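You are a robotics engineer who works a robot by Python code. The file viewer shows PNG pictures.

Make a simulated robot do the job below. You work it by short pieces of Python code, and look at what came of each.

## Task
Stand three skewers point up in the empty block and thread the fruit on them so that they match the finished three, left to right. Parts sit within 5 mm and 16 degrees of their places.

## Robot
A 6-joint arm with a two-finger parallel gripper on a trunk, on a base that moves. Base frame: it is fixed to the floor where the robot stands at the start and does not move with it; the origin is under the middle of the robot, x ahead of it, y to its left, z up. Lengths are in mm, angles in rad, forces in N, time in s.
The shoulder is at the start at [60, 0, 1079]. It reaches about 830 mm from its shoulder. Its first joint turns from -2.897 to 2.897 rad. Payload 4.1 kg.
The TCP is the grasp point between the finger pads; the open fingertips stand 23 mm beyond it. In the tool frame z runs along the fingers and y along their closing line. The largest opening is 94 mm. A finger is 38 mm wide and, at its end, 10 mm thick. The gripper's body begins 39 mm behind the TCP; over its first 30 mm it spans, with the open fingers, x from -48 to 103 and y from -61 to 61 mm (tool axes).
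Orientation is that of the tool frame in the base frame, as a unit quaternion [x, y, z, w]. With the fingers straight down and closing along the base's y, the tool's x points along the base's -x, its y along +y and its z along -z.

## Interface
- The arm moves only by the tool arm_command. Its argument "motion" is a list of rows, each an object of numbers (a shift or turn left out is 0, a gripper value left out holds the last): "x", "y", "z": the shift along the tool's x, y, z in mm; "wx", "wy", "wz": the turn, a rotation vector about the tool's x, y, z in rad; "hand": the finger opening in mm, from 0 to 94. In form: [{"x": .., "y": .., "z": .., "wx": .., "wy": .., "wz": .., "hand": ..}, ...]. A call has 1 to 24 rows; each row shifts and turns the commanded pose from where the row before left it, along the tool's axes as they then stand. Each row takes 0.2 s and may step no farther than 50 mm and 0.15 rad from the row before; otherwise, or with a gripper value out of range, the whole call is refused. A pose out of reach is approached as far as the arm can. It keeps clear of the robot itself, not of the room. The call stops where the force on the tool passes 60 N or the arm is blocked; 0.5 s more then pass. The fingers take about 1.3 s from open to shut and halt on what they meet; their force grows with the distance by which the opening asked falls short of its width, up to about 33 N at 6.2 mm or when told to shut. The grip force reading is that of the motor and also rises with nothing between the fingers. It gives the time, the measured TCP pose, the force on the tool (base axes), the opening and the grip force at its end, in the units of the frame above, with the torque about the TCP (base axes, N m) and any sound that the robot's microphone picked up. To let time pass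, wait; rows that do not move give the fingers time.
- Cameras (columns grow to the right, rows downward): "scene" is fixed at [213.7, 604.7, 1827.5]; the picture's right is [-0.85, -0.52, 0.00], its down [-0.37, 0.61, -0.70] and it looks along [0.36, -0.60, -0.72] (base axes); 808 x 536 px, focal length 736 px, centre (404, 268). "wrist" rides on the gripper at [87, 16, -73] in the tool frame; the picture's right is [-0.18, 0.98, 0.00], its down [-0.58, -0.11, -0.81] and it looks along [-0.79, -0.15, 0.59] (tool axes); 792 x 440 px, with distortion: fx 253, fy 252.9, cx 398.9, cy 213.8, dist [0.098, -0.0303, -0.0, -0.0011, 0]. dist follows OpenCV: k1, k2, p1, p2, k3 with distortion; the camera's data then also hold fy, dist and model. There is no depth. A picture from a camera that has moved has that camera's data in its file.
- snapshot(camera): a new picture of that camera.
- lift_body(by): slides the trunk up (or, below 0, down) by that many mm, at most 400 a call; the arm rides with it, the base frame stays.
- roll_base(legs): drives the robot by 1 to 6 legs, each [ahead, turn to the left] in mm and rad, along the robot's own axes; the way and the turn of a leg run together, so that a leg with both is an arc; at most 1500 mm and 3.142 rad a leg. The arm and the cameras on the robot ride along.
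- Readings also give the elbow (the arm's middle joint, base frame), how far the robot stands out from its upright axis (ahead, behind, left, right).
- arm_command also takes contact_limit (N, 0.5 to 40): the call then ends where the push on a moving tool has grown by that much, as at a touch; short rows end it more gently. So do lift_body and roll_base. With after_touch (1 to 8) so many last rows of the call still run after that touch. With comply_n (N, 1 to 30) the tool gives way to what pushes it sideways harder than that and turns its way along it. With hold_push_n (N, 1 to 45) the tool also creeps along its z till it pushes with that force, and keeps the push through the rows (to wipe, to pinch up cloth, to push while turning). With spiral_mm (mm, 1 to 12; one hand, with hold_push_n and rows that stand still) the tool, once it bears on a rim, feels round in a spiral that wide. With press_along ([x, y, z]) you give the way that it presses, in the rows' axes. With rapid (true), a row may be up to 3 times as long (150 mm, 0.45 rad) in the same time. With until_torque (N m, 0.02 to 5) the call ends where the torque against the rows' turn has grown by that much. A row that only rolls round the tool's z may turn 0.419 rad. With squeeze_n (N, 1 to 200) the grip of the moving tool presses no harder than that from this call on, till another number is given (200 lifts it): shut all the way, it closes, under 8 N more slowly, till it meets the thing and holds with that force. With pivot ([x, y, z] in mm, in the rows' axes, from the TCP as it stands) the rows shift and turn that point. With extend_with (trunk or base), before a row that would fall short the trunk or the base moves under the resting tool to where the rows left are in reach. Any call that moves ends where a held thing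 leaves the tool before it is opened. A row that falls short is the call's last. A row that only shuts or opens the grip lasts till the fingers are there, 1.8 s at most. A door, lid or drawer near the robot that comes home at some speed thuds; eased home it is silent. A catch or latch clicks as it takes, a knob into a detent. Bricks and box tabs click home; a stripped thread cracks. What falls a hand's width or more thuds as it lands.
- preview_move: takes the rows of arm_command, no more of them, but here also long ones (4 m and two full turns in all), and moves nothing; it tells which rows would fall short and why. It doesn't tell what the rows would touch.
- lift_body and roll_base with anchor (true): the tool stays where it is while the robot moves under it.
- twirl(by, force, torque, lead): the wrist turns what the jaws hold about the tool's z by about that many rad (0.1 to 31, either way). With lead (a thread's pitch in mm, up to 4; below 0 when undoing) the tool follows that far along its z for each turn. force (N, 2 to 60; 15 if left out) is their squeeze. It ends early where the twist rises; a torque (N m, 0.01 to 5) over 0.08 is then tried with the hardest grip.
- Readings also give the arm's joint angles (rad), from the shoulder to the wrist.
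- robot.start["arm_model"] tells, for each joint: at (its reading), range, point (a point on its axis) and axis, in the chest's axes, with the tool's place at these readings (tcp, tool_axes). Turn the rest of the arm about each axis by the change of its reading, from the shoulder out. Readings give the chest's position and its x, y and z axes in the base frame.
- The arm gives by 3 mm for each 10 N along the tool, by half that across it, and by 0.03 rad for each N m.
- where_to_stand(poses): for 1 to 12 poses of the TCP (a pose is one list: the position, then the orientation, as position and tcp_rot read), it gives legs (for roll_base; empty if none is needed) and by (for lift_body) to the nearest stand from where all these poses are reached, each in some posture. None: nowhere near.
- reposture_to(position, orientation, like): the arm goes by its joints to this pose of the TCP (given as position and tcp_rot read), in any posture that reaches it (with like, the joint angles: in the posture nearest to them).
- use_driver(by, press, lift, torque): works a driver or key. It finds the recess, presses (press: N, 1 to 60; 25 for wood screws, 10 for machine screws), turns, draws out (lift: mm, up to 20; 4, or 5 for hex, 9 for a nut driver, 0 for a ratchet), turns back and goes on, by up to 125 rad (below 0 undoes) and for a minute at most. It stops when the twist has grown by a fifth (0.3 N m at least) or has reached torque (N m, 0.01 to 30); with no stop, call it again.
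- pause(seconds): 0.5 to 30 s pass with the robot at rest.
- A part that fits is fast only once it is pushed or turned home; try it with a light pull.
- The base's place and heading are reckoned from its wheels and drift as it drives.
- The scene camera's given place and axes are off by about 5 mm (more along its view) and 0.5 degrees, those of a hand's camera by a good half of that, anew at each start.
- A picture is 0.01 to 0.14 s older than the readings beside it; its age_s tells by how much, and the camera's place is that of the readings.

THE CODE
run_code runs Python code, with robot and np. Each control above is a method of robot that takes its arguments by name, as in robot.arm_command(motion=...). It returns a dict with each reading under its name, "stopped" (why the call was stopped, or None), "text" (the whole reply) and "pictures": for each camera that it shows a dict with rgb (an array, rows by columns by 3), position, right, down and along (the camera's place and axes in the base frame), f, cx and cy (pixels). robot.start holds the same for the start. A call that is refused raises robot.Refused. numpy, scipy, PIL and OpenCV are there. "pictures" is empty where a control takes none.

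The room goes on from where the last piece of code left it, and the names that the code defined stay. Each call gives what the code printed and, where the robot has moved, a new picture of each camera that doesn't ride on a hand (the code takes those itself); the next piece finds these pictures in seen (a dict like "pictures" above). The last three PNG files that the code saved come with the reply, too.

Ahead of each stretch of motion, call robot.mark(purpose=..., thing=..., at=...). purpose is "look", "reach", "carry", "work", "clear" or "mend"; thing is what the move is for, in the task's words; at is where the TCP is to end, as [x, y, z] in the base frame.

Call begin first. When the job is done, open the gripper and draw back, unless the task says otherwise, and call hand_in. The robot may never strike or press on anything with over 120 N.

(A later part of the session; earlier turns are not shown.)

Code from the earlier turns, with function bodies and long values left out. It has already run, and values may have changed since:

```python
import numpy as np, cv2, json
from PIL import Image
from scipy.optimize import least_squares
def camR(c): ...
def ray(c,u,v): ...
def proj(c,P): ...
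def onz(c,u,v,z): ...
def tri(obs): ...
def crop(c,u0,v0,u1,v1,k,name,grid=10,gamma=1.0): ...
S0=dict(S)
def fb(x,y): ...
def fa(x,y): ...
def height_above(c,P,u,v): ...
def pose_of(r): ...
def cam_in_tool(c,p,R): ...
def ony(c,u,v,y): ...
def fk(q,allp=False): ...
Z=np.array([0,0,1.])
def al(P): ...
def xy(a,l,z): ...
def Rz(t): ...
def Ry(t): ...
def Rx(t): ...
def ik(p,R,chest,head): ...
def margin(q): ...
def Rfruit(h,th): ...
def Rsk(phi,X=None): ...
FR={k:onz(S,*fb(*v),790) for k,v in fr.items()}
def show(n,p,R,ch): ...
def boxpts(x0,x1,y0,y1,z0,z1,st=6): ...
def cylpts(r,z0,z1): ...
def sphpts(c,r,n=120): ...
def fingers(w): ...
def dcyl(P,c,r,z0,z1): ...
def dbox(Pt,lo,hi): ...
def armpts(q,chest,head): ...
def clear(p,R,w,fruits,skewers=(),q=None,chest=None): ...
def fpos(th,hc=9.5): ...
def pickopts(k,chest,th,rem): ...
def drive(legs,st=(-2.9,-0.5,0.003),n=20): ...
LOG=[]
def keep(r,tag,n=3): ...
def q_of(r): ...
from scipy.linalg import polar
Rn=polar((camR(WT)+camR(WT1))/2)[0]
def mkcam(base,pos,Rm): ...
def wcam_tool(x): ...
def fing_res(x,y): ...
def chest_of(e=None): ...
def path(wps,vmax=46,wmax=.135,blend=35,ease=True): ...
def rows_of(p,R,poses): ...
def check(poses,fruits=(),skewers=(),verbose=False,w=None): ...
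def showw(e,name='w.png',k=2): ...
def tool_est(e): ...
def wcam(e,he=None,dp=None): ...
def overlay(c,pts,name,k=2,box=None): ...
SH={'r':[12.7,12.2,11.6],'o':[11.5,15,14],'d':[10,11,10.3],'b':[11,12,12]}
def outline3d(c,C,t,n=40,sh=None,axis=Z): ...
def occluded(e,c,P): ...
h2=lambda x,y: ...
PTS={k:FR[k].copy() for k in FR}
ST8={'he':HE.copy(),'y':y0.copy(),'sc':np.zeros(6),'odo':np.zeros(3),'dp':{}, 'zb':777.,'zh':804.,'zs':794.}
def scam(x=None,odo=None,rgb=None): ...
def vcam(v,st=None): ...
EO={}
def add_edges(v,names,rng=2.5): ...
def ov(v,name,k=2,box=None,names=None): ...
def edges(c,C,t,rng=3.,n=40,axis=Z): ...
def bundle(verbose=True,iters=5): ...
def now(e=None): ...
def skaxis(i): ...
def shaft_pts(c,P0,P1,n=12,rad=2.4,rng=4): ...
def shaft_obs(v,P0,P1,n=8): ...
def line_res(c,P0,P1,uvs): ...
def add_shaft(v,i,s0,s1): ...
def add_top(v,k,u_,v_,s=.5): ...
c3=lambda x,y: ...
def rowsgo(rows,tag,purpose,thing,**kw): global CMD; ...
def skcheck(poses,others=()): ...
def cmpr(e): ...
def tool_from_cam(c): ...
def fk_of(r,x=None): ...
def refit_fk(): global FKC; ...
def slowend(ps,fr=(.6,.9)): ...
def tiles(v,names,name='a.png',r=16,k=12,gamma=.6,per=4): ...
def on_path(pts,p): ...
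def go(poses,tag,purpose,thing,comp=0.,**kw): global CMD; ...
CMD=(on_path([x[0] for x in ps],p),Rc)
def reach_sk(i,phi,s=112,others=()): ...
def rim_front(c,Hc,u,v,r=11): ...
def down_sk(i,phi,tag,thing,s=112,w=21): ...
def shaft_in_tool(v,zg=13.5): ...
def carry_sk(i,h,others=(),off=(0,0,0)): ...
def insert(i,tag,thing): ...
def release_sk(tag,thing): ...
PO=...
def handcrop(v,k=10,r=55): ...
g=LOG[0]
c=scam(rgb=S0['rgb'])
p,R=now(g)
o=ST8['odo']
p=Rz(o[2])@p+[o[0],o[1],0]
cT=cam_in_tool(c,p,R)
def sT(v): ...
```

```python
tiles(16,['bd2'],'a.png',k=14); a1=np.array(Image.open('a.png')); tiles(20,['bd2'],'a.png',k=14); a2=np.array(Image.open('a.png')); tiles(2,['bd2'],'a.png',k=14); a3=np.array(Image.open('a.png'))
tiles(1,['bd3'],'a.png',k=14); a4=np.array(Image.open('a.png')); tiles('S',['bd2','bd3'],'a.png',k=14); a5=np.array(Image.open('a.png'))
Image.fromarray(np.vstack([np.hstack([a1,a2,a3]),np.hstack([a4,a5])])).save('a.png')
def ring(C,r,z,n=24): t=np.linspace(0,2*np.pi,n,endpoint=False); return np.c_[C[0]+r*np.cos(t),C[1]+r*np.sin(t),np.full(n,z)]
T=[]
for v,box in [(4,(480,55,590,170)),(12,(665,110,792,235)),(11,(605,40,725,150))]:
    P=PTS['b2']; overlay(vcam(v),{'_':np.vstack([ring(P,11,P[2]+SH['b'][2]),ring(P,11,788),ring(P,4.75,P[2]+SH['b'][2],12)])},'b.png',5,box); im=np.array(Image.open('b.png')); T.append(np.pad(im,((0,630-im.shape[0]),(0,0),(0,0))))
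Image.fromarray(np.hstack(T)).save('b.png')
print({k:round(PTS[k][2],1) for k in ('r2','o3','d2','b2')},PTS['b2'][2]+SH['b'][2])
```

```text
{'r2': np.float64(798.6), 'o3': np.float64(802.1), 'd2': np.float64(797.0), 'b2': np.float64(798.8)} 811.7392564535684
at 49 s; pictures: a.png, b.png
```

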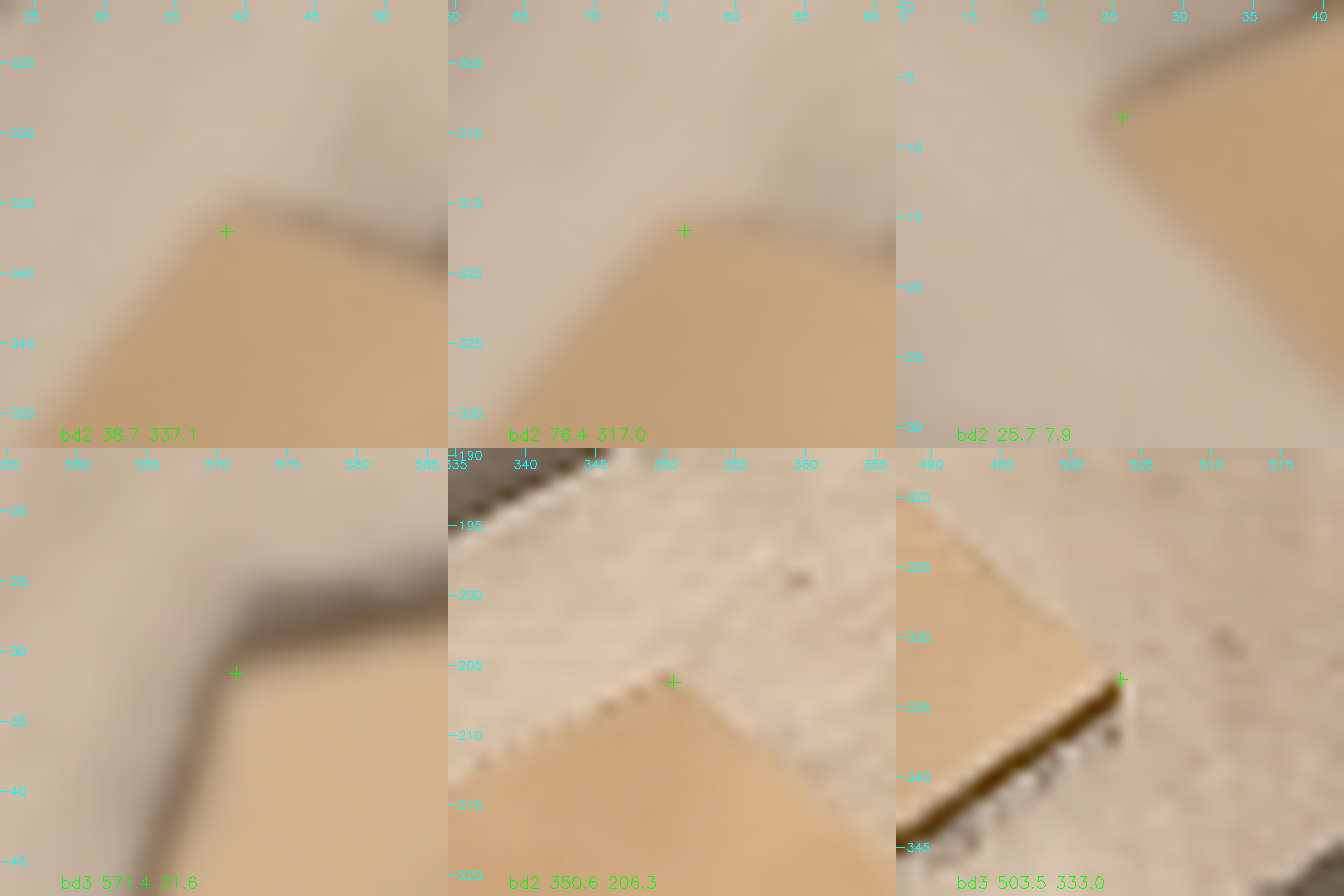

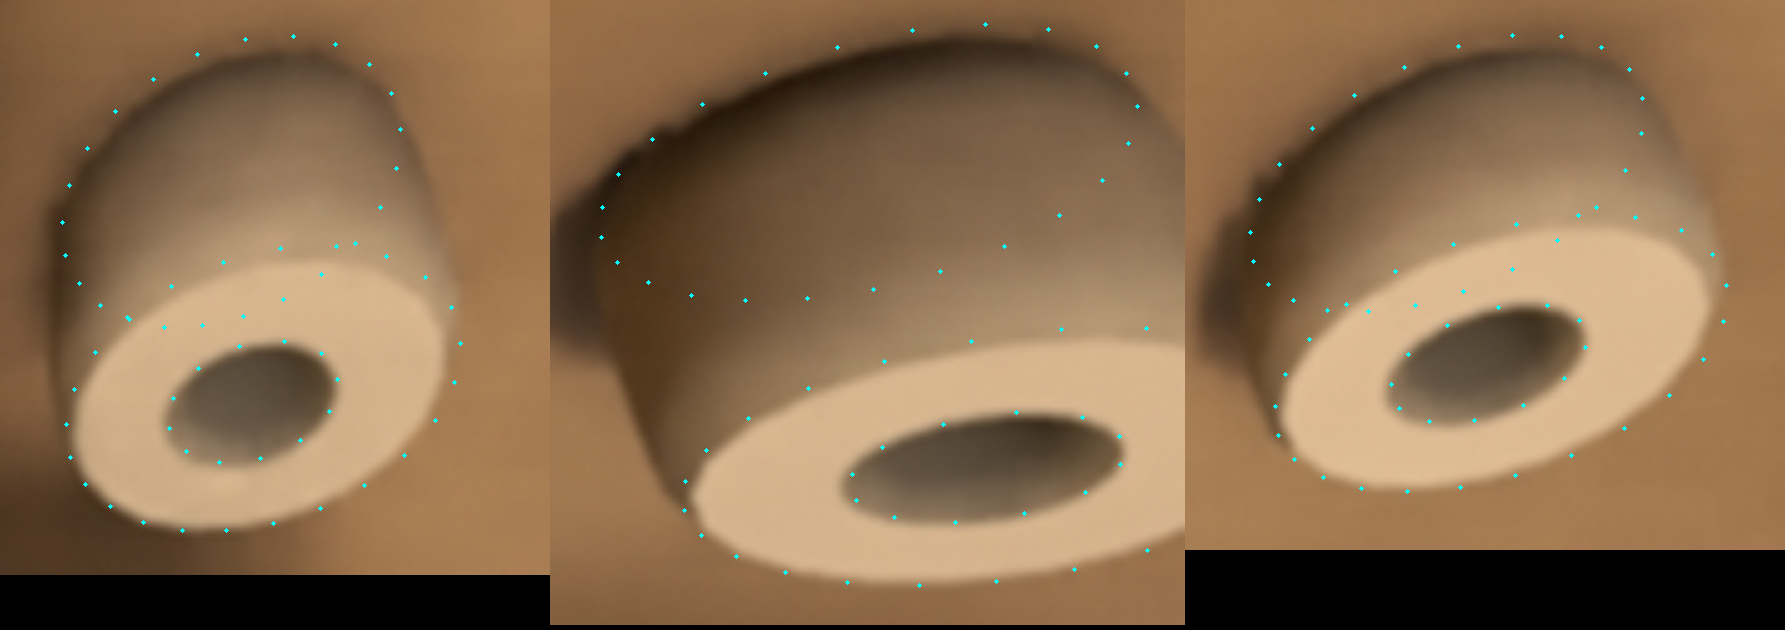

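```python
print(tri([(vcam(16),38.5,335.3),(vcam(20),76.0,315.7),(vcam(2),24.0,8.0),(vcam('S'),350.2,205.5)]))
print(tri([(vcam(1),571.0,30.7),(vcam('S'),503.3,333.0),(vcam(0),470.5,170.5)]))
print('table corner',tri([(vcam(6),*h2(1132,240)),(vcam(20),*h2(1077,133)),(vcam(16),*h2(1060,138)),(vcam(1),*h2(305,162)),(vcam(9),*h2(1127,215))]))
print('block foot',tri([(vcam(20),*h2(556,482)),(vcam(16),*h2(503,510)),(vcam(10),*h2(354,682)),(vcam('S'),446.8,228.6)]))
# fruit centres on the finished skewers, from their outlines in the side views
def fit_fruit(views,C0,t,free=(0,1,2),rng=(4,2.5,2),axis=Z,cams=None):
    C=np.array(C0,float); cams=cams or [vcam(v) for v in views]
    for rg in rng:
        E=[(c,edges(c,C,t,rg,axis=axis)) for c in cams]; E=[(c,[np.array([x[i] for x in ed]) for i in range(3)]) for c,ed in E if len(ed)>5]
        if not E: return C,0,9
        def res(d):
            P=C.copy(); P[list(free)]+=d
            return np.concatenate([((proj(c,outline3d(c,P,t,axis=axis))[ed[0]]-ed[1])*ed[2]).sum(1) for c,ed in E])
        f=least_squares(res,np.zeros(len(free)),loss='soft_l1',f_scale=.5); C[list(free)]+=f.x
    return C,len(f.fun),np.median(np.abs(f.fun))
for hm,seq,zs in [('hm0','rorror',[870,896,922,945,971,997]),('hm1','brdbrd',[870,893,915,937,961,983]),('hm2','orbrdr',[872,898,922,945,967,989])]:
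    for t,z in zip(seq,zs):
        if t=='b': continue
        C,n,m=fit_fruit([6,14,16,20],np.r_[PTS[hm][:2],z],t); print(hm,t,al(C-PTS[hm]*[1,1,0]).round(1),n,round(m,2))
```

```text
(array([ 952.5 , -382.74,  785.5 ]), [0.4211947625666457, 0.13889195501987214, 0.6567879474694754, 0.2184735350680465])
(array([ 508.71, -231.8 ,  785.03]), [0.6341335703617221, 0.48179524215584524, 0.16172401440547632])
table corner (array([ 328.06, -681.11,  777.56]), [0.800786097718775, 0.5984543600263095, 1.0154233483345507, 0.2088147068341027, 0.360699755729685])
block foot (array([ 739.6 , -434.61,  778.65]), [0.12750835593682075, 0.4817677122071849, 0.49887642574573904, 0.28239956826450113])
hm0 r [ -1.6   0.6 869.7] 122 0.45
hm0 o [ -1.3   0.5 894.9] 123 0.29
hm0 r [ -1.8   0.6 920.3] 129 0.32
hm0 r [ -1.5   0.4 941.6] 112 0.43
hm0 o [ -0.5  -0.1 967.2] 88 0.4
hm0 r [ -2.2   0.8 992.6] 53 0.53
hm1 r [  1.3  -0.9 892.1] 151 0.59
hm1 d [ -0.1  -0.1 914. ] 102 0.51
hm1 r [ -1.9   0.9 960.4] 135 0.43
hm1 d [ -2.    0.9 981.3] 73 0.68
hm2 o [  1.2  -0.7 872.5] 127 0.32
hm2 r [  1.2  -0.5 897.4] 118 0.32
hm2 r [ -1.7   2.1 944.7] 113 0.28
hm2 d [ -1.1   1.6 965.1] 43 0.37
hm2 r [ -4.7   4.6 987.5] 27 0.22
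at 49 s; pictures: none, as the robot has not moved
```

```python
ZB=787.3
HT={'r':21.8,'o':28.8,'d':20.9,'b':24.5}; DIM={'r':(13.4,22),'o':(12.7,29),'d':(11.4,21),'b':(11.7,24.5)}
ZC={'r':798.6,'o':802.1,'d':797.3,'b':799.5}
for k in FR: FR[k]=np.r_[PTS[k][:2],ZC[k[0]]]
BODY=np.vstack([boxpts(-27,27,-47,47,-92,-39,8),boxpts(-49,-27,-16,16,-86,-47,6),cylpts(42,-135,-95),sphpts([0,0,-177],60,200)])
CAMB=np.array([np.array([87,16,-73])+Rn.T@v for v in boxpts(-14,14,-11,18,-25,0,7)])
def fingers(w): return np.vstack([boxpts(-19,19,w/2,w/2+10,9,22,5),boxpts(-19,19,w/2,w/2+14,-39,9,6),boxpts(-19,19,-w/2-10,-w/2,9,22,5),boxpts(-19,19,-w/2-14,-w/2,-39,9,6)])
BOXES={'bar1':([876,237,770],[1016,251,806]),'bar2':([874,76,770],[1016,91,806]),'blk':([598,-383,770],[689,-101,817]),'mblk':([838,-462,770],[930,-176,817])}
HC={'r':9.1,'o':11.,'d':7.8,'b':10.}
def fpos(th,t):
    a=np.radians(th); up=np.array([np.sin(a),0,-np.cos(a)]); fw=np.array([np.cos(a),0,np.sin(a)])
    return np.array([-19,0,22.])+HC[t]*(up+fw*(np.cos(a)-np.sin(a))/(np.cos(a)+np.sin(a)))
OPEN={t:2*DIM[t][0]+13 for t in DIM}
ch,hd=chest_of()
def options(k,th,ch):
    res=[]
    for h in range(-20,125,4):
        R=Rfruit(h,th); p=FR[k]-R@fpos(th,k[0]); qs=[ik(p+Z*dz,R,ch,hd) for dz in (0,80)]
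        if not all(qs): continue
        qs=[s[0] for s in qs]; m=min(margin(q) for q in qs)
        if min(q[3] for q in qs)<0.1 or m<0.1 or min(q[2] for q in qs)<0.6 or min(q[4] for q in qs)<0.3: continue
        cl=clear(p,R,OPEN[k[0]],[j for j in FR if j!=k],(0,1,2),qs[0],ch)
        hard=min(v for n,v in cl.items() if n not in FR and not n.startswith('bar')); bar=min(cl['bar1'],cl['bar2'])
        if hard<15 or bar<7: continue
        res.append(dict(h=h,th=th,block=frozenset(n for n,v in cl.items() if n in FR and v<7),m=m,q=qs[0],cl=cl))
    return res
OPT={(k,th):options(k,th,ch) for k in FR for th in (56,46)}
for (k,th),o in OPT.items(): print(k,th,' '.join('%d%s'%(x['h'],'('+','.join(x['block'])+')' if x['block'] else '') for x in o if x['h']<95))
HO=[PTS['h%d'%i].copy() for i in range(3)]
for i in range(3):
    for th in (56,46):
        for h in (-10,0,10,20):
            R=Rfruit(h,th); print(i,th,h,[ik(np.r_[HO[i][:2],z]-R@fpos(th,'r'),R,ch,hd)[0].round(2) for z in (868,1050)])
```

```text
d1 56 36(r1) 40(r1) 44(r1)
d1 46 40(r1) 44(r1) 48 52 56 60 64
r1 56 80 84 88
r1 46 52 56 60 64 68 72 76 80 84 88
d2 56 32(o3) 36(o3) 40(o3) 44(o3) 48(o3) 52(o3) 56(o3) 60(o3) 64(b2,o3) 68(b2,o3) 72(b2,o3) 76(b2,o3) 80(o3) 84(o3) 88(b2,o3) 92(b2,o3)
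d2 46 28(o3) 32(o3) 36 40(o3) 44(o3) 48(o3) 52(o3) 56(o3) 60(o3) 64(o3) 68(o3) 72(o3) 76(o3) 80(o3) 84(o3) 88(b2,o3) 92(b2,o3)
r2 56 36 40 44 48 52 56 60 64 68(d2) 72(d2) 76(d2,o3) 80(o3) 84(o3) 88(o3) 92(d2,o3)
r2 46 36 40 44 48 52 56 60 64 68 72 76 80 84 88 92
r3 56 48 52 56 60 64 68 72 76 80 84 88 92
r3 46 48 52 56 60 64 68 72 76 80 84 88 92
r4 56 84 88 92
r4 46 84 88 92
r5 56 44(b1) 48(b1) 52(b1) 56(b1) 60(b1) 64(b1) 68(b1) 72(r6,b1) 76(r6,b1) 80(r6,b1) 84(r6,b1) 88(r6,b1) 92(r6,b1)
r5 46 36(b1) 40(b1) 44(b1) 48(b1) 52(b1) 56(b1) 60(b1) 64(b1) 68(b1) 72(b1) 76(r6,b1) 80(r6,b1) 84(r6,b1) 88(r6,b1) 92(r6,b1)
b1 56 64(r5) 68(r5) 72(r5) 76(r5) 80(r5) 84(r5) 88(r5) 92(r5)
b1 46 64(r5) 68(r5) 72(r5) 76(r5) 80(r5) 84(r5) 88(r5) 92(r5)
r6 56 36(r7) 40(r7) 44(r7) 48(r7) 52(r7) 56(r7) 60(r7) 64(r7) 68(r7) 72(r7) 76(r7) 80(r7,o2) 84(r7,o2) 88(r7,o2) 92(r7,o2)
r6 46 28(r7) 32(r7) 36(r7) 40(r7) 44(r7) 48(r7) 52(r7) 56(r7) 60(r7) 64 68 72 76 80 84 88 92
r7 56 52(r8) 56(r8) 60(r8) 64(r8) 68(r8) 72(r8) 76(r8) 80(r8)
r7 46 52 56 60(r8) 64(r8) 68(r8) 72(r8) 76(r8) 80(r8) 84 88 92
r8 56 68 72 76 80(o1) 84(o1) 88(o1)
r8 46 72 76 80 84 88 92
o1 56 
o1 46 40
o2 56 16 20 24 28 32 36 40
o2 46 8 12 16 20 24 28 32 36 40 44
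r9 56 16 20(o2) 24(o2) 28(o2) 32(o2) 36(o2) 40(o2) 44 48 52 56 60 64 68 72 76 80 84 88 92
r9 46 16 20 24 28 32 36 40 44 48 52 56 60 64 68 72 76 80 84 88 92
o3 56 24 28 32 36 40 44 48 52 56 60 64 68 72 76(r9) 80(r9) 84(r9) 88(r9) 92(r9)
o3 46 24 28 32 36 40 44 48 52 56 60 64 68 72 76 80 84 88 92
b2 56 20(o3) 24(o3) 28(o3,r9) 32(o3,r9) 36(r9) 40(r9) 44(r9) 48(r9) 52(r9) 56(r9) 60(r9) 64(r9) 68(r9) 72(r9) 76(r9) 80(r9) 84 88 92
b2 46 20(o3) 24(o3) 28(o3) 32(o3,r9) 36(r9) 40(r9) 44(r9) 48(r9) 52(r9) 56(r9) 60(r9) 64(r9) 68(r9) 72(r9) 76(r9) 80 84 88 92
d3 56 4(b3) 8(b3) 12(b3) 16(b3) 20(b3) 24(b3) 28(b3) 32(b3) 36(b3) 40(b3) 44(b3) 48(b3) 52(b3) 56(b3) 60(b3) 64(b3) 68(b3)
d3 46 12(b3) 16(b3) 20(b3) 24(b3) 28(b3) 32(b3) 36(b3) 40(b3) 44(b3) 48 52 56 60 64 68 72 76 80
b3 56 4 8 12 16
b3 46 0 4 8 12 16 20 24 28 88 92
0 56 -10 [array([0.79, 0.6 , 2.42, 2.48, 0.88, 0.09]), array([ 0.79, -0.02,  2.42,  1.83,  0.51,  0.91])]
0 56 0 [array([0.85, 0.62, 2.36, 2.2 , 0.87, 0.16]), array([0.85, 0.03, 2.36, 1.6 , 0.67, 0.96])]
0 56 10 [array([0.9 , 0.64, 2.28, 1.92, 0.89, 0.24]), array([0.9 , 0.09, 2.29, 1.44, 0.83, 0.97])]
0 56 20 [array([0.93, 0.67, 2.2 , 1.67, 0.92, 0.33]), array([0.93, 0.16, 2.2 , 1.3 , 0.97, 0.96])]
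0 46 -10 [array([0.74, 0.53, 2.38, 2.41, 0.61, 0.22]), array([ 0.74, -0.02,  2.33,  1.3 ,  0.41,  1.45])]
0 46 0 [array([0.8 , 0.55, 2.33, 2.11, 0.64, 0.32]), array([0.8 , 0.02, 2.28, 1.23, 0.58, 1.35])]
0 46 10 [array([0.84, 0.57, 2.26, 1.82, 0.68, 0.41]), array([0.84, 0.07, 2.22, 1.15, 0.73, 1.27])]
0 46 20 [array([0.87, 0.6 , 2.19, 1.57, 0.74, 0.49]), array([0.87, 0.13, 2.15, 1.07, 0.87, 1.19])]
1 56 -10 [array([0.98, 0.69, 2.16, 2.15, 0.79, 0.3 ]), array([0.98, 0.18, 2.17, 1.59, 0.64, 1.03])]
1 56 0 [array([1.02, 0.71, 2.09, 1.88, 0.83, 0.39]), array([1.02, 0.24, 2.09, 1.42, 0.79, 1.04])]
1 56 10 [array([1.05, 0.75, 2.  , 1.63, 0.9 , 0.48]), array([1.05, 0.3 , 2.  , 1.29, 0.95, 1.04])]
1 56 20 [array([1.07, 0.79, 1.89, 1.42, 0.98, 0.55]), array([1.07, 0.37, 1.9 , 1.17, 1.09, 1.02])]
1 46 -10 [array([0.93, 0.63, 2.12, 2.  , 0.57, 0.5 ]), array([0.93, 0.18, 2.08, 1.18, 0.56, 1.44])]
1 46 0 [array([0.97, 0.66, 2.06, 1.72, 0.64, 0.6 ]), array([0.97, 0.23, 2.02, 1.12, 0.72, 1.35])]
1 46 10 [array([1.  , 0.69, 1.98, 1.48, 0.73, 0.67]), array([1.  , 0.28, 1.94, 1.05, 0.87, 1.28])]
1 46 20 [array([1.02, 0.73, 1.9 , 1.28, 0.82, 0.71]), array([1.02, 0.34, 1.86, 0.98, 1.01, 1.2 ])]
2 56 -10 [array([1.1 , 0.81, 1.85, 1.84, 0.76, 0.57]), array([1.1 , 0.4 , 1.85, 1.39, 0.74, 1.17])]
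2 56 0 [array([1.13, 0.85, 1.75, 1.6 , 0.85, 0.66]), array([1.13, 0.46, 1.75, 1.27, 0.9 , 1.17])]
2 56 10 [array([1.15, 0.9 , 1.64, 1.39, 0.96, 0.73]), array([1.15, 0.53, 1.64, 1.17, 1.06, 1.15])]
2 56 20 [array([1.16, 0.96, 1.51, 1.22, 1.08, 0.78]), array([1.16, 0.61, 1.52, 1.08, 1.22, 1.13])]
2 46 -10 [array([1.06, 0.77, 1.81, 1.6 , 0.59, 0.83]), array([1.06, 0.4 , 1.77, 1.05, 0.69, 1.51])]
2 46 0 [array([1.09, 0.81, 1.72, 1.39, 0.7 , 0.89]), array([1.09, 0.45, 1.69, 1.  , 0.85, 1.42])]
2 46 10 [array([1.11, 0.86, 1.63, 1.21, 0.83, 0.92]), array([1.11, 0.52, 1.59, 0.95, 1.01, 1.34])]
2 46 20 [array([1.11, 0.91, 1.52, 1.07, 0.95, 0.92]), array([1.11, 0.58, 1.48, 0.89, 1.16, 1.27])]
at 49 s; pictures: none, as the robot has not moved
```

```python
for k in FR: OPT[(k,35)]=options(k,35,ch)
for k in ('r5','b1','o1','r4','r1','d1','r8'): print(k,[(x['h'],tuple(x['block']),round(x['m'],2)) for x in OPT[(k,35)] if x['h']<90])
SEQ=['rorror','brdbrd','orbrdr']; ZCOL=858.3; ZTIP=1021.5
def zlevel(i,j): return ZCOL+sum(HT[t] for t in SEQ[i][:j])+HT[SEQ[i][j]]/2
def ths(i,j):
    t=ZTIP-zlevel(i,j); return [56]+([46] if t<=107 else [])+([35] if t<=57 else [])
def optcost(o,k,rem):
    cl=min([v for n,v in o['cl'].items() if n in rem and n!=k or n.startswith('bar')]+[30])
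    hard=min(v for n,v in o['cl'].items() if n not in FR and not n.startswith('bar'))
    return abs(o['h']-12)/30+max(0,16-cl)**2/25+max(0,30-hard)/10+max(0,.3-o['m'])*10+max(0,.5-o['q'][4])*5+max(0,.8-o['q'][2])*5+(56-o['th'])/40
def search(order,beam=400):
    st=[(0,frozenset(FR),[])]
    for i,j in order:
        nx={}
        for c,rem,pl in st:
            for k in rem:
                if k[0]!=SEQ[i][j]: continue
                os_=[(optcost(o,k,rem),o['h'],o['th']) for th in ths(i,j) for o in OPT[(k,th)] if not (o['block']&rem)]
                if not os_: continue
                cc,h,th=min(os_); r2=rem-{k}
                if r2 not in nx or nx[r2][0]>c+cc: nx[r2]=(c+cc,r2,pl+[(i,j,k,h,th,round(cc,1))])
        st=sorted(nx.values(),key=lambda x:x[0])[:beam]
        if not st: return None
    return st[0][0],st[0][2]
import itertools
for perm in itertools.permutations(range(3)):
    print(perm,search([(i,j) for i in perm for j in range(6)],1500))
```

```text
r5 [(32, (), np.float64(0.12)), (36, (), np.float64(0.2)), (40, (), np.float64(0.21)), (44, ('b1',), np.float64(0.22)), (48, ('b1',), np.float64(0.24)), (52, ('b1',), np.float64(0.26)), (56, ('b1',), np.float64(0.27)), (60, ('b1',), np.float64(0.29)), (64, ('b1',), np.float64(0.31)), (68, ('b1',), np.float64(0.34)), (72, ('b1',), np.float64(0.36)), (76, ('b1',), np.float64(0.38)), (80, ('b1',), np.float64(0.41)), (84, ('b1',), np.float64(0.43)), (88, ('b1',), np.float64(0.46))]
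b1 [(52, ('r5',), np.float64(0.1)), (56, ('r5',), np.float64(0.12)), (60, ('r5',), np.float64(0.14)), (64, ('r5',), np.float64(0.16)), (68, ('r5',), np.float64(0.18)), (72, ('r5',), np.float64(0.2)), (76, ('r5',), np.float64(0.22)), (80, ('r5',), np.float64(0.25)), (84, ('r5',), np.float64(0.27)), (88, ('r5',), np.float64(0.3))]
o1 [(40, (), np.float64(0.11)), (44, (), np.float64(0.13)), (48, (), np.float64(0.15)), (52, (), np.float64(0.18)), (56, (), np.float64(0.2)), (60, (), np.float64(0.23)), (64, (), np.float64(0.25)), (68, (), np.float64(0.27))]
r4 [(76, (), np.float64(0.11)), (80, (), np.float64(0.13)), (84, (), np.float64(0.15)), (88, (), np.float64(0.18))]
r1 [(40, (), np.float64(0.84)), (44, (), np.float64(0.91)), (48, (), np.float64(0.9)), (52, (), np.float64(0.89)), (56, (), np.float64(0.87)), (60, (), np.float64(0.86)), (64, (), np.float64(0.84)), (68, ('d1',), np.float64(0.82)), (72, ('d1',), np.float64(0.79)), (76, ('d1',), np.float64(0.77)), (80, ('d1',), np.float64(0.74)), (84, ('d1',), np.float64(0.71)), (88, ('d1',), np.float64(0.66))]
d1 [(28, (), np.float64(0.17)), (32, (), np.float64(0.32)), (36, (), np.float64(0.45)), (40, (), np.float64(0.57)), (44, (), np.float64(0.68)), (48, (), np.float64(0.69)), (52, (), np.float64(0.66)), (56, (), np.float64(0.6))]
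r8 [(76, (), np.float64(0.11)), (80, (), np.float64(0.14)), (84, (), np.float64(0.16)), (88, (), np.float64(0.18))]
(0, 1, 2) (np.float64(32.08557183089644), [(0, 0, 'r2', 44, 56, np.float64(1.1)), (0, 1, 'o3', 44, 56, np.float64(1.2)), (0, 2, 'r9', 20, 46, 0.5), (0, 3, 'r3', 56, 46, 1.7), (0, 4, 'o1', 64, 35, np.float64(3.6)), (0, 5, 'r5', 32, 35, np.float64(4.4)), (1, 0, 'b3', 12, 56, np.float64(0.0)), (1, 1, 'r8', 84, 56, np.float64(3.6)), (1, 2, 'd3', 12, 56, 0.0), (1, 3, 'b2', 28, 56, 0.5), (1, 4, 'r7', 72, 56, np.float64(2.1)), (1, 5, 'd2', 36, 56, 0.8), (2, 0, 'o2', 36, 56, np.float64(1.3)), (2, 1, 'r6', 60, 56, np.float64(1.7)), (2, 2, 'b1', 84, 56, np.float64(2.5)), (2, 3, 'r4', 104, 56, 3.1), (2, 4, 'd1', 40, 35, np.float64(1.6)), (2, 5, 'r1', 64, 35, np.float64(2.4))])
(0, 2, 1) (np.float64(32.08557183089644), [(0, 0, 'r2', 44, 56, np.float64(1.1)), (0, 1, 'o3', 44, 56, np.float64(1.2)), (0, 2, 'r9', 20, 46, 0.5), (0, 3, 'r3', 56, 46, 1.7), (0, 4, 'o1', 64, 35, np.float64(3.6)), (0, 5, 'r5', 32, 35, np.float64(4.4)), (2, 0, 'o2', 36, 56, np.float64(1.3)), (2, 1, 'r8', 84, 56, np.float64(3.6)), (2, 2, 'b3', 12, 56, np.float64(0.0)), (2, 3, 'r7', 72, 56, np.float64(2.1)), (2, 4, 'd1', 40, 35, np.float64(1.6)), (2, 5, 'r1', 64, 35, np.float64(2.4)), (1, 0, 'b2', 28, 56, 0.5), (1, 1, 'r6', 60, 56, np.float64(1.7)), (1, 2, 'd3', 12, 56, 0.0), (1, 3, 'b1', 84, 56, np.float64(2.5)), (1, 4, 'r4', 104, 56, 3.1), (1, 5, 'd2', 36, 56, 0.8)])
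(1, 0, 2) (np.float64(34.862931792989116), [(1, 0, 'b3', 12, 56, np.float64(0.0)), (1, 1, 'r9', 52, 56, 1.3), (1, 2, 'd3', 12, 56, 0.0), (1, 3, 'b2', 56, 56, np.float64(1.6)), (1, 4, 'r6', 72, 46, np.float64(2.7)), (1, 5, 'd1', 40, 35, np.float64(1.6)), (0, 0, 'r2', 44, 56, np.float64(1.1)), (0, 1, 'o3', 32, 56, 0.7), (0, 2, 'r3', 56, 46, 1.7), (0, 3, 'r8', 92, 46, np.float64(4.0)), (0, 4, 'o1', 64, 35, np.float64(3.6)), (0, 5, 'r5', 32, 35, np.float64(4.4)), (2, 0, 'o2', 36, 56, np.float64(1.3)), (2, 1, 'r7', 72, 56, np.float64(2.1)), (2, 2, 'b1', 84, 56, np.float64(2.5)), (2, 3, 'r4', 104, 56, 3.1), (2, 4, 'd2', 36, 56, 0.8), (2, 5, 'r1', 64, 35, np.float64(2.4))])
(1, 2, 0) None
(2, 0, 1) (np.float64(35.18882463011944), [(2, 0, 'o2', 28, 56, np.float64(3.8)), (2, 1, 'r9', 24, 56, 0.4), (2, 2, 'b3', 12, 56, np.float64(0.0)), (2, 3, 'r8', 92, 46, np.float64(4.0)), (2, 4, 'd1', 40, 35, np.float64(1.6)), (2, 5, 'r6', 56, 35, np.float64(2.0)), (0, 0, 'r2', 44, 56, np.float64(1.1)), (0, 1, 'o3', 32, 56, np.float64(0.8)), (0, 2, 'r3', 56, 46, 1.7), (0, 3, 'r1', 84, 46, np.float64(2.7)), (0, 4, 'o1', 64, 35, np.float64(3.6)), (0, 5, 'r5', 32, 35, np.float64(4.4)), (1, 0, 'b2', 28, 56, 0.5), (1, 1, 'r7', 72, 56, np.float64(2.1)), (1, 2, 'd3', 12, 56, 0.0), (1, 3, 'b1', 84, 56, np.float64(2.5)), (1, 4, 'r4', 104, 56, 3.1), (1, 5, 'd2', 36, 56, 0.8)])
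(2, 1, 0) (np.float64(35.86100469349925), [(2, 0, 'o3', 44, 56, np.float64(1.2)), (2, 1, 'r3', 64, 56, 1.7), (2, 2, 'b3', 12, 56, np.float64(0.0)), (2, 3, 'r9', 20, 46, 0.5), (2, 4, 'd2', 36, 56, 0.8), (2, 5, 'r5', 32, 35, np.float64(4.4)), (1, 0, 'b2', 28, 56, 0.5), (1, 1, 'r2', 44, 56, 1.1), (1, 2, 'd3', 12, 56, 0.0), (1, 3, 'b1', 88, 46, 2.8), (1, 4, 'r8', 92, 46, np.float64(4.0)), (1, 5, 'd1', 40, 35, np.float64(1.6)), (0, 0, 'r4', 104, 56, 3.1), (0, 1, 'o2', 28, 56, np.float64(3.8)), (0, 2, 'r7', 72, 46, np.float64(2.7)), (0, 3, 'r6', 60, 56, np.float64(1.7)), (0, 4, 'o1', 64, 35, np.float64(3.6)), (0, 5, 'r1', 64, 35, np.float64(2.4))])
at 49 s; pictures: none, as the robot has not moved
```

```python
OPT0=OPT; RES={}
for dz in (35,65):
    OPT={(k,th):options(k,th,ch+Z*dz) for k in FR for th in (56,46,35)}; RES[dz]=OPT
    r=search([(i,j) for i in (0,1,2) for j in range(6)],1500); print(dz,round(r[0],1),[(a,b,c,d,e_,float(f)) for a,b,c,d,e_,f in r[1]])
    for i in range(3):
        for th,h in ((56,10),(46,10),(35,15)):
            R=Rfruit(h,th); print(i,th,h,[ik(np.r_[HO[i][:2],z]-R@fpos(th,'r'),R,ch+Z*dz,hd)[0].round(2) for z in (868 if th==56 else 915,1050)])
```

```text
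35 30.7 [(0, 0, 'r2', 44, 56, 1.1), (0, 1, 'o1', 36, 56, 3.7), (0, 2, 'r8', 84, 56, 3.2), (0, 3, 'r7', 68, 56, 1.9), (0, 4, 'o2', 36, 56, 0.9), (0, 5, 'r5', 36, 35, 4.7), (1, 0, 'b3', 12, 56, 0.0), (1, 1, 'r6', 56, 56, 1.5), (1, 2, 'd3', 12, 56, 0.0), (1, 3, 'b1', 80, 56, 2.4), (1, 4, 'r9', 24, 56, 0.4), (1, 5, 'd1', 32, 35, 1.9), (2, 0, 'o3', 32, 56, 0.8), (2, 1, 'r3', 56, 56, 1.5), (2, 2, 'b2', 28, 56, 0.5), (2, 3, 'r4', 100, 56, 2.9), (2, 4, 'd2', 36, 56, 0.8), (2, 5, 'r1', 64, 35, 2.4)]
0 56 10 [array([0.9 , 0.76, 2.24, 1.98, 0.92, 0.15]), array([0.9 , 0.18, 2.31, 1.54, 0.82, 0.81])]
0 46 10 [array([0.84, 0.54, 2.27, 1.78, 0.67, 0.46]), array([0.84, 0.15, 2.26, 1.28, 0.69, 1.11])]
0 35 15 [array([0.78, 0.51, 2.2 , 1.4 , 0.53, 0.82]), array([0.78, 0.16, 2.15, 0.88, 0.7 , 1.44])]
1 56 10 [array([1.05, 0.85, 1.96, 1.68, 0.9 , 0.4 ]), array([1.05, 0.37, 2.02, 1.36, 0.92, 0.92])]
1 46 10 [array([1.  , 0.66, 1.99, 1.45, 0.73, 0.71]), array([1.  , 0.34, 1.98, 1.12, 0.82, 1.16])]
1 35 15 [array([0.94, 0.64, 1.92, 1.1 , 0.65, 1.01]), array([0.94, 0.36, 1.87, 0.8 , 0.84, 1.41])]
2 56 10 [array([1.15, 0.99, 1.6 , 1.43, 0.95, 0.67]), array([1.15, 0.59, 1.67, 1.21, 1.03, 1.06])]
2 46 10 [array([1.11, 0.83, 1.64, 1.2 , 0.83, 0.94]), array([1.11, 0.57, 1.62, 1.  , 0.96, 1.26])]
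2 35 15 [array([1.05, 0.82, 1.56, 0.88, 0.8 , 1.18]), array([1.05, 0.59, 1.52, 0.72, 1.  , 1.44])]
65 29.6 [(0, 0, 'r2', 44, 56, 1.1), (0, 1, 'o1', 28, 56, 2.8), (0, 2, 'r8', 84, 56, 3.1), (0, 3, 'r7', 64, 56, 1.7), (0, 4, 'o2', 32, 56, 0.7), (0, 5, 'r5', 36, 35, 5.0), (1, 0, 'b3', 12, 56, 0.0), (1, 1, 'r6', 52, 56, 1.3), (1, 2, 'd3', 12, 56, 0.0), (1, 3, 'b1', 76, 56, 2.2), (1, 4, 'r9', 24, 56, 0.4), (1, 5, 'd1', 32, 35, 2.4), (2, 0, 'o3', 32, 56, 0.9), (2, 1, 'r3', 56, 56, 1.5), (2, 2, 'b2', 28, 56, 0.5), (2, 3, 'r4', 96, 56, 2.8), (2, 4, 'd2', 36, 56, 0.9), (2, 5, 'r1', 64, 35, 2.4)]
0 56 10 [array([0.9 , 0.87, 2.2 , 2.02, 0.94, 0.08]), array([0.9 , 0.26, 2.33, 1.63, 0.82, 0.68])]
0 46 10 [array([0.84, 0.63, 2.25, 1.87, 0.69, 0.35]), array([0.84, 0.22, 2.28, 1.39, 0.67, 0.96])]
0 35 15 [array([0.78, 0.6 , 2.18, 1.53, 0.52, 0.67]), array([0.78, 0.23, 2.18, 0.98, 0.64, 1.32])]
1 56 10 [array([1.05, 0.94, 1.92, 1.72, 0.91, 0.34]), array([1.05, 0.44, 2.03, 1.42, 0.91, 0.83])]
1 46 10 [array([1.  , 0.74, 1.97, 1.52, 0.72, 0.61]), array([1.  , 0.41, 1.99, 1.19, 0.79, 1.06])]
1 35 15 [array([0.94, 0.72, 1.9 , 1.17, 0.62, 0.92]), array([0.94, 0.41, 1.9 , 0.86, 0.79, 1.33])]
2 56 10 [array([1.15, 1.07, 1.56, 1.45, 0.94, 0.63]), array([1.15, 0.65, 1.68, 1.25, 1.01, 0.99])]
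2 46 10 [array([1.11, 0.9 , 1.62, 1.24, 0.82, 0.88]), array([1.11, 0.62, 1.64, 1.04, 0.93, 1.19])]
2 35 15 [array([1.05, 0.89, 1.55, 0.92, 0.77, 1.12]), array([1.05, 0.63, 1.54, 0.75, 0.95, 1.38])]
at 49 s; pictures: none, as the robot has not moved
```

```python
OPT=OPT0
PLAN=[(0,0,'r2',44,56),(0,1,'o3',44,56),(0,2,'r9',20,46),(0,3,'r3',56,46),(0,4,'o1',64,35),(0,5,'r5',32,35),(1,0,'b3',12,56),(1,1,'r8',84,56),(1,2,'d3',12,56),(1,3,'b2',28,56),(1,4,'r7',72,56),(1,5,'d2',36,56),(2,0,'o2',36,56),(2,1,'r6',60,56),(2,2,'b1',84,56),(2,3,'r4',104,56),(2,4,'d1',40,35),(2,5,'r1',64,35)]
REM=list(FR)
def grasp_pose(k,h,th):
    R=Rfruit(h,th); return FR[k]-R@fpos(th,k[0]),R
def fkw(q):
    p,R=fk(q); return Rz(hd)@p+ch,polar(Rz(hd)@R)[0]
p,R=CMD; Hh=R[:,2]
pg,Rg=grasp_pose('r2',44,56); pre=pg+Z*45
pa=p-38*Hh+Z*22
qa=ik(pa,R,ch,hd)[0]; qb=ik(pre+Z*25,Rg,ch,hd)[0]; print(qa,qb)
wps=[(p,R,26),(p-24*Hh+Z*3,R,28),(pa,R,28)]
for f in np.linspace(0,1,13)[1:-1]:
    q=qa+(qb-qa)*f+np.array([0,-.25,.0,0,-.05,0])*np.sin(np.pi*f); wps.append((*fkw(q),28+12*f))
wps+=[(pre+Z*25,Rg,40),(pre,Rg,40)]
ps=[(p,R,26)]+path(wps,blend=15,wmax=.14); check(ps,REM,(1,2),verbose=True); check(ps[4:],REM,(0,1,2))
print(max(np.linalg.norm([w['wx'],w['wy'],w['wz']]) for w in rows_of(*CMD,ps)))
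```

```text
[ 0.02  0.85  2.26 -1.79  1.57 -0.03] [-0.23  0.73  2.04  2.41  0.68  0.3 ]
[ 641. -135.  900.] [ 0.13  0.93  2.19 -1.91  1.57 -0.02] blk 35
[ 636. -114.  905.] [ 0.07  0.91  2.22 -1.84  1.57 -0.01] r8 36
[626. -97. 923.] [ 0.01  0.84  2.26 -1.73  1.55 -0.02] r8 57
[611. -95. 925.] [-0.    0.81  2.25 -1.59  1.51 -0.01] o1 61
[597. -93. 927.] [-0.01  0.78  2.25 -1.46  1.48  0.  ] o1 65
[584. -85. 926.] [-0.02  0.76  2.24 -1.33  1.45  0.01] o1 67
[571. -75. 925.] [-0.03  0.73  2.23 -1.2   1.42  0.02] o1 69
[559. -64. 923.] [-0.03  0.7   2.22 -1.07  1.39  0.03] o1 72
[550. -48. 919.] [-0.04  0.68  2.21 -0.93  1.36  0.04] o1 76
[542. -32. 916.] [-0.05  0.66  2.21 -0.81  1.33  0.05] o1 81
[536. -14. 912.] [-0.05  0.64  2.2  -0.68  1.3   0.06] plate 80
[533.   7. 909.] [-0.06  0.62  2.19 -0.55  1.27  0.07] plate 78
[531.  28. 905.] [-0.07  0.6   2.19 -0.42  1.23  0.08] plate 76
[532.  51. 903.] [-0.07  0.59  2.18 -0.29  1.21  0.09] r8 75
[535.  75. 901.] [-0.08  0.57  2.17 -0.16  1.18  0.1 ] r8 72
[539.  98. 899.] [-0.09  0.56  2.17 -0.02  1.14  0.11] r8 69
[547. 122. 899.] [-0.1   0.55  2.15  0.11  1.12  0.12] r8 69
[555. 146. 899.] [-0.1   0.55  2.15  0.24  1.09  0.13] r8 76
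[566. 168. 901.] [-0.11  0.54  2.14  0.38  1.06  0.14] b1 77
[578. 189. 903.] [-0.12  0.54  2.13  0.51  1.03  0.16] b1 73
[591. 210. 905.] [-0.13  0.54  2.13  0.65  1.    0.16] b1 72
[606. 227. 908.] [-0.13  0.55  2.12  0.78  0.98  0.18] b1 69
[622. 244. 911.] [-0.14  0.55  2.12  0.92  0.95  0.19] b1 72
[638. 258. 914.] [-0.15  0.56  2.11  1.06  0.92  0.2 ] r4 76
[654. 268. 916.] [-0.16  0.57  2.1   1.19  0.9   0.21] r4 81
[671. 279. 918.] [-0.17  0.58  2.1   1.33  0.87  0.22] r3 82
[687. 284. 918.] [-0.17  0.6   2.09  1.47  0.84  0.23] r3 77
[703. 289. 917.] [-0.18  0.61  2.08  1.6   0.82  0.24] r3 75
[719. 291. 916.] [-0.19  0.63  2.08  1.74  0.79  0.25] r3 75
[733. 290. 912.] [-0.2   0.65  2.07  1.88  0.77  0.26] r3 75
[747. 289. 908.] [-0.21  0.67  2.06  2.01  0.75  0.27] r2 73
[758. 285. 902.] [-0.22  0.69  2.06  2.15  0.72  0.28] r2 66
[768. 279. 894.] [-0.22  0.71  2.05  2.28  0.7   0.29] r2 58
[777. 274. 883.] [-0.23  0.74  2.04  2.41  0.68  0.29] r2 46
[778. 274. 863.] [-0.23  0.8   2.01  2.45  0.71  0.25] r2 26
rows 35 joint margin 0.31 jump 0.14 end q [-0.23  0.8   2.01  2.45  0.71  0.25] {'r2': 26, 'blk': 35, 'r8': 35, 'd2': 36, 'o1': 37}
rows 31 joint margin 0.32 jump 0.45 end q [-0.23  0.8   2.01  2.45  0.71  0.25] {'r2': 26, 'sk0': 26, 'd2': 36, 'o3': 53, 'r5': 56}
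0.13833428316942983
at 49 s; pictures: none, as the robot has not moved
```

```python
print(robot.preview_move(motion=rows_of(*CMD,ps[:11]))['text'])
e=go(ps[:11],'clear_h0','clear','third skewer')
pv=robot.preview_move(motion=rows_of(*CMD,ps[11:]))['text']; print(pv)
if 'every row' in pv and not e['r']['stopped']:
    e=go(ps[11:],'pre_r2','reach','red fruit'); showw(e); print(e['r']['joint angles'],e['r']['chest position'])
```

```text
every row is in reach
22 clear_h0 | at [536.6 -12.3 911.5] err [ 0.38  1.63 -0.91] [ 0.08 -0.21  0.07] vs cmd [ 0.38  1.63 -0.91] | F [-0.4  0.1 -0.2] w 30.8 gf 0.1 t 52.5
every row is in reach
23 pre_r2 | at [779.6 273.9 863.3] err [1.42 0.23 0.73] [-0.08 -0.06 -0.14] vs cmd [1.42 0.23 0.73] | F [ 0.3 -0.4 -0.2] w 39.7 gf 0.1 t 57.7
[-0.234, 0.801, 0.0, 2.014, 2.447, 0.709, 0.248] [245.2, 2.1, 1079.1]
at 58 s; pictures: scene, w.png
```

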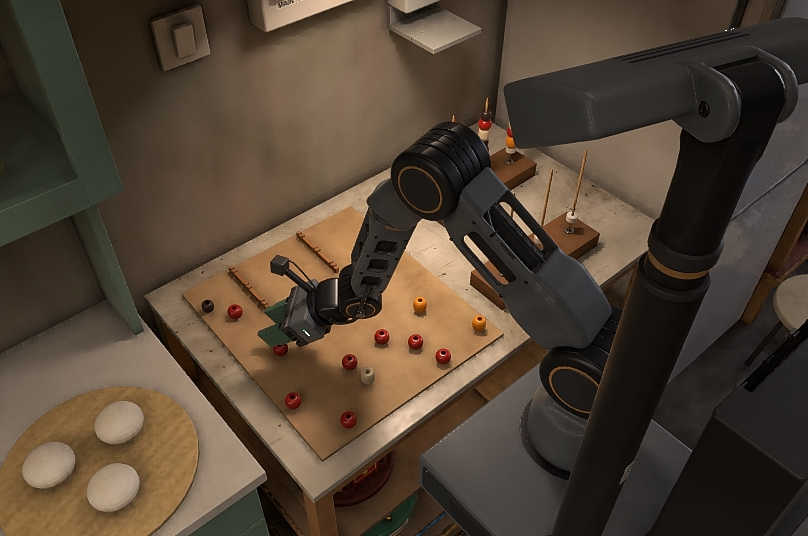

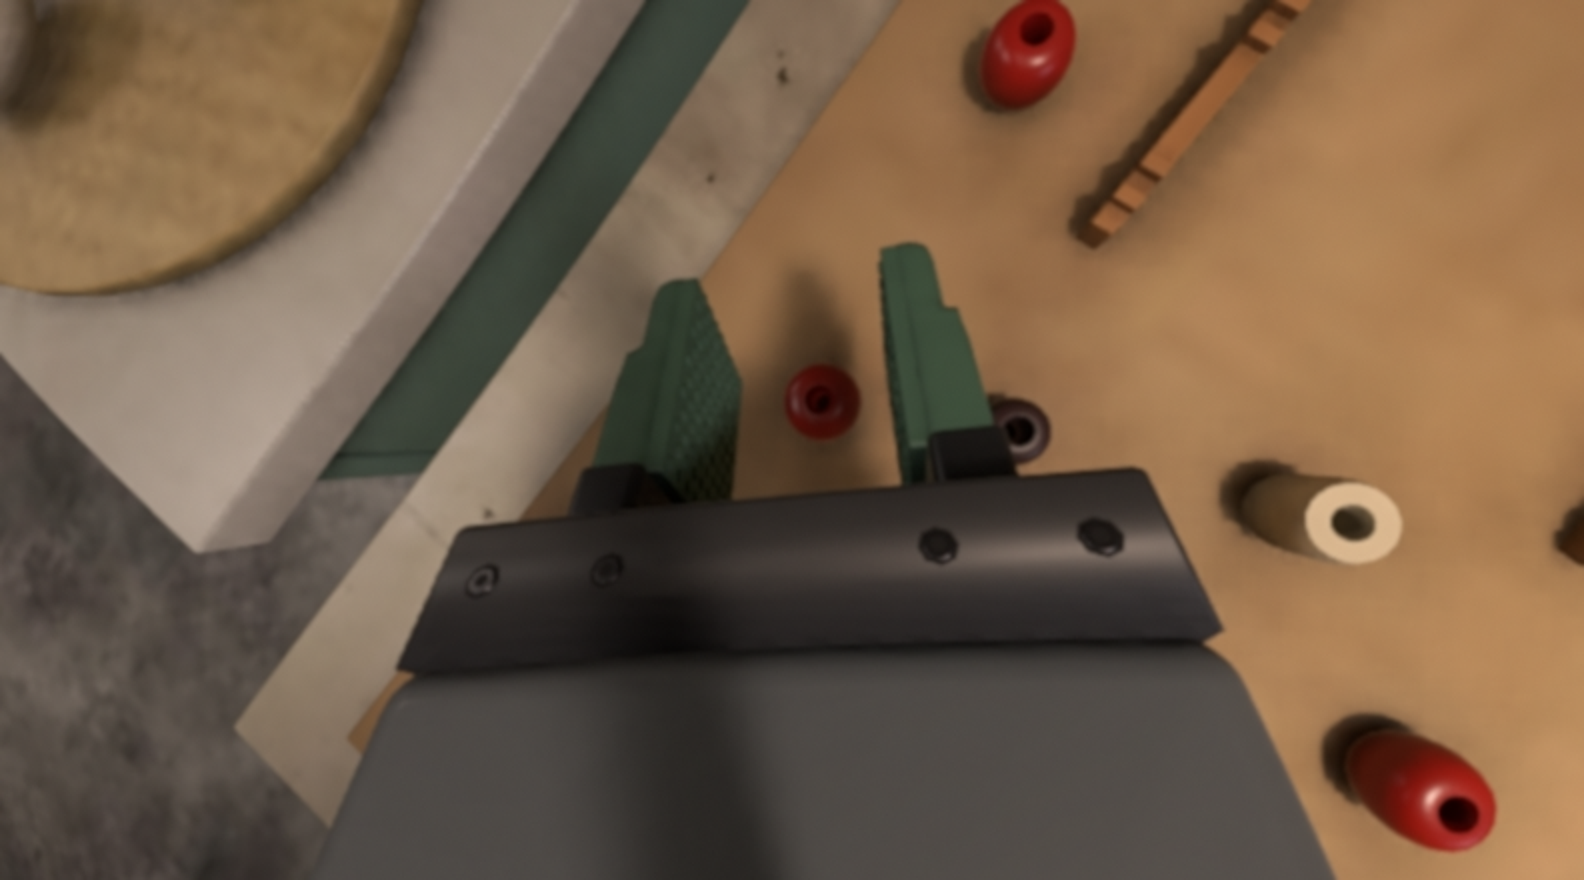

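```python
_ol=outline3d
def outline3d(c,C,t,n=40,sh=None,axis=Z):
    P=_ol(c,C,t,n,sh,axis)
    if t=='b': return P
    a,b,_=(sh or SH)[t]; h=HT[t]/2; d=P-C; z=d@axis; m=np.abs(z)>h
    if m.any():
        rad=d[m]-np.outer(z[m],axis); rad*=(a*np.sqrt(max(1-(h/b)**2,0))/(np.linalg.norm(rad,axis=1)+1e-9))[:,None]; P[m]=C+rad+np.outer(np.sign(z[m])*h,axis)
    return P
EO={k:v for k,v in EO.items() if k[1][0]!='b'}
def see_fruit(v,k,rng=(5,3,2)):
    "place of a standing fruit from one wrist picture, at its known height"
    c=vcam(v); C=FR[k].copy()
    for rg in rng:
        E=edges(c,C,k[0],rg); oc=occluded(LOG[v],c,outline3d(c,C,k[0])); oc=oc|np.roll(oc,1)|np.roll(oc,-1); E=[x for x in E if not oc[x[0]]]
        if len(E)<10: return None,len(E),9
        idx,uv,nr=[np.array([x[i] for x in E]) for i in range(3)]
        f=least_squares(lambda d:np.r_[((proj(c,outline3d(c,C+[d[0],d[1],0],k[0]))[idx]-uv)*nr).sum(1)+d[2],d[2]*.5],np.zeros(3),loss='soft_l1',f_scale=.4); C[:2]+=f.x[:2]
    return C,len(E),(round(float(np.median(np.abs(f.fun))),2),round(float(f.x[2]),2))
v=23; ST8['dp'][v]=np.zeros(6)
for k in ('r2','r1','d2','r9'):
    C,n,m=see_fruit(v,k); print(k,None if C is None else al(C-FR[k]),n,m)
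add_edges(v,['r2','r1','d2','r9'],3.5); add_top(v,'b2',*h2(1353.5,522),.6); PO+=[(v,'bd4',*h2(348,740),1.)]; refit_fk(); bundle()
for k in FR: FR[k][:2]=PTS[k][:2]
for k in ('r2','r1','d2','r9'):
    C,n,m=see_fruit(v,k); print(k,None if C is None else al(C-FR[k]),n,m,PTS[k][2])
ov(v,'a.png',3,(330,0,792,440),['r2','r1','d2','r9','b2'])
```

```text
r2 [-2.18 -0.32  0.  ] 35 (0.1, -0.36)
r1 [-2.58 -1.23  0.  ] 33 (0.19, 0.14)
d2 [-2.07 -0.77  0.  ] 14 (0.04, -0.29)
r9 [-2.48 -0.59  0.  ] 40 (0.28, 0.41)
fk corr [ 0.1  1.2 -1.  -0.2  0.4 -0.2] [ 1.   0.6 -0.7  0.3 -0.   0. ] rms 0.44 0.067
it 3 he [ 85.66  15.73 -72.99] [ 0.16 -0.24  0.06] sd [0.21 0.15 0.42] [0.05 0.05 0.05] 
sc [-0.81  4.44  3.14] [-0.64 -0.01  0.03] odo [3.83 1.99] -0.02 zb 785.3 zh 816.6 zs 804.0 [0.5  0.49 0.56] pad [ 18.24  21.34 -28.89]
{'r': [13.3, 13.7, 13.2], 'o': [12.6, 17.6, 16.5], 'd': [11.3, 12.2, 11.4], 'b': [11.6, 13.0, 13.0]}
{13: [-0.06, 0.04, -0.16, -0.01, -0.01, -0.0], 14: [-0.5, -0.15, 0.38, -0.03, 0.01, -0.03], 16: [0.06, 0.46, -0.06, 0.02, -0.0, 0.02], 17: [-0.31, -0.32, -0.18, -0.02, -0.0, 0.03], 20: [-0.03, 0.51, 0.44, 0.01, -0.05, 0.01], 23: [1.45, -0.18, 0.05, -0.01, -0.03, 0.05]}
bad [(('pt', 20, 'bd2'), [-2.9, 0.8])] edge rms 0.52
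r2 [-0.17 -0.03  0.  ] 35 (0.1, -0.26) 798.3113659511388
r1 [-0.52 -0.28  0.  ] 33 (0.2, 0.21) 798.5583693057177
d2 [-0.05 -0.26  0.  ] 19 (0.08, -0.34) 796.6497305804734
r9 [-0.37  0.05  0.  ] 39 (0.19, 0.35) 798.5099952215588
at 58 s; pictures: a.png
```

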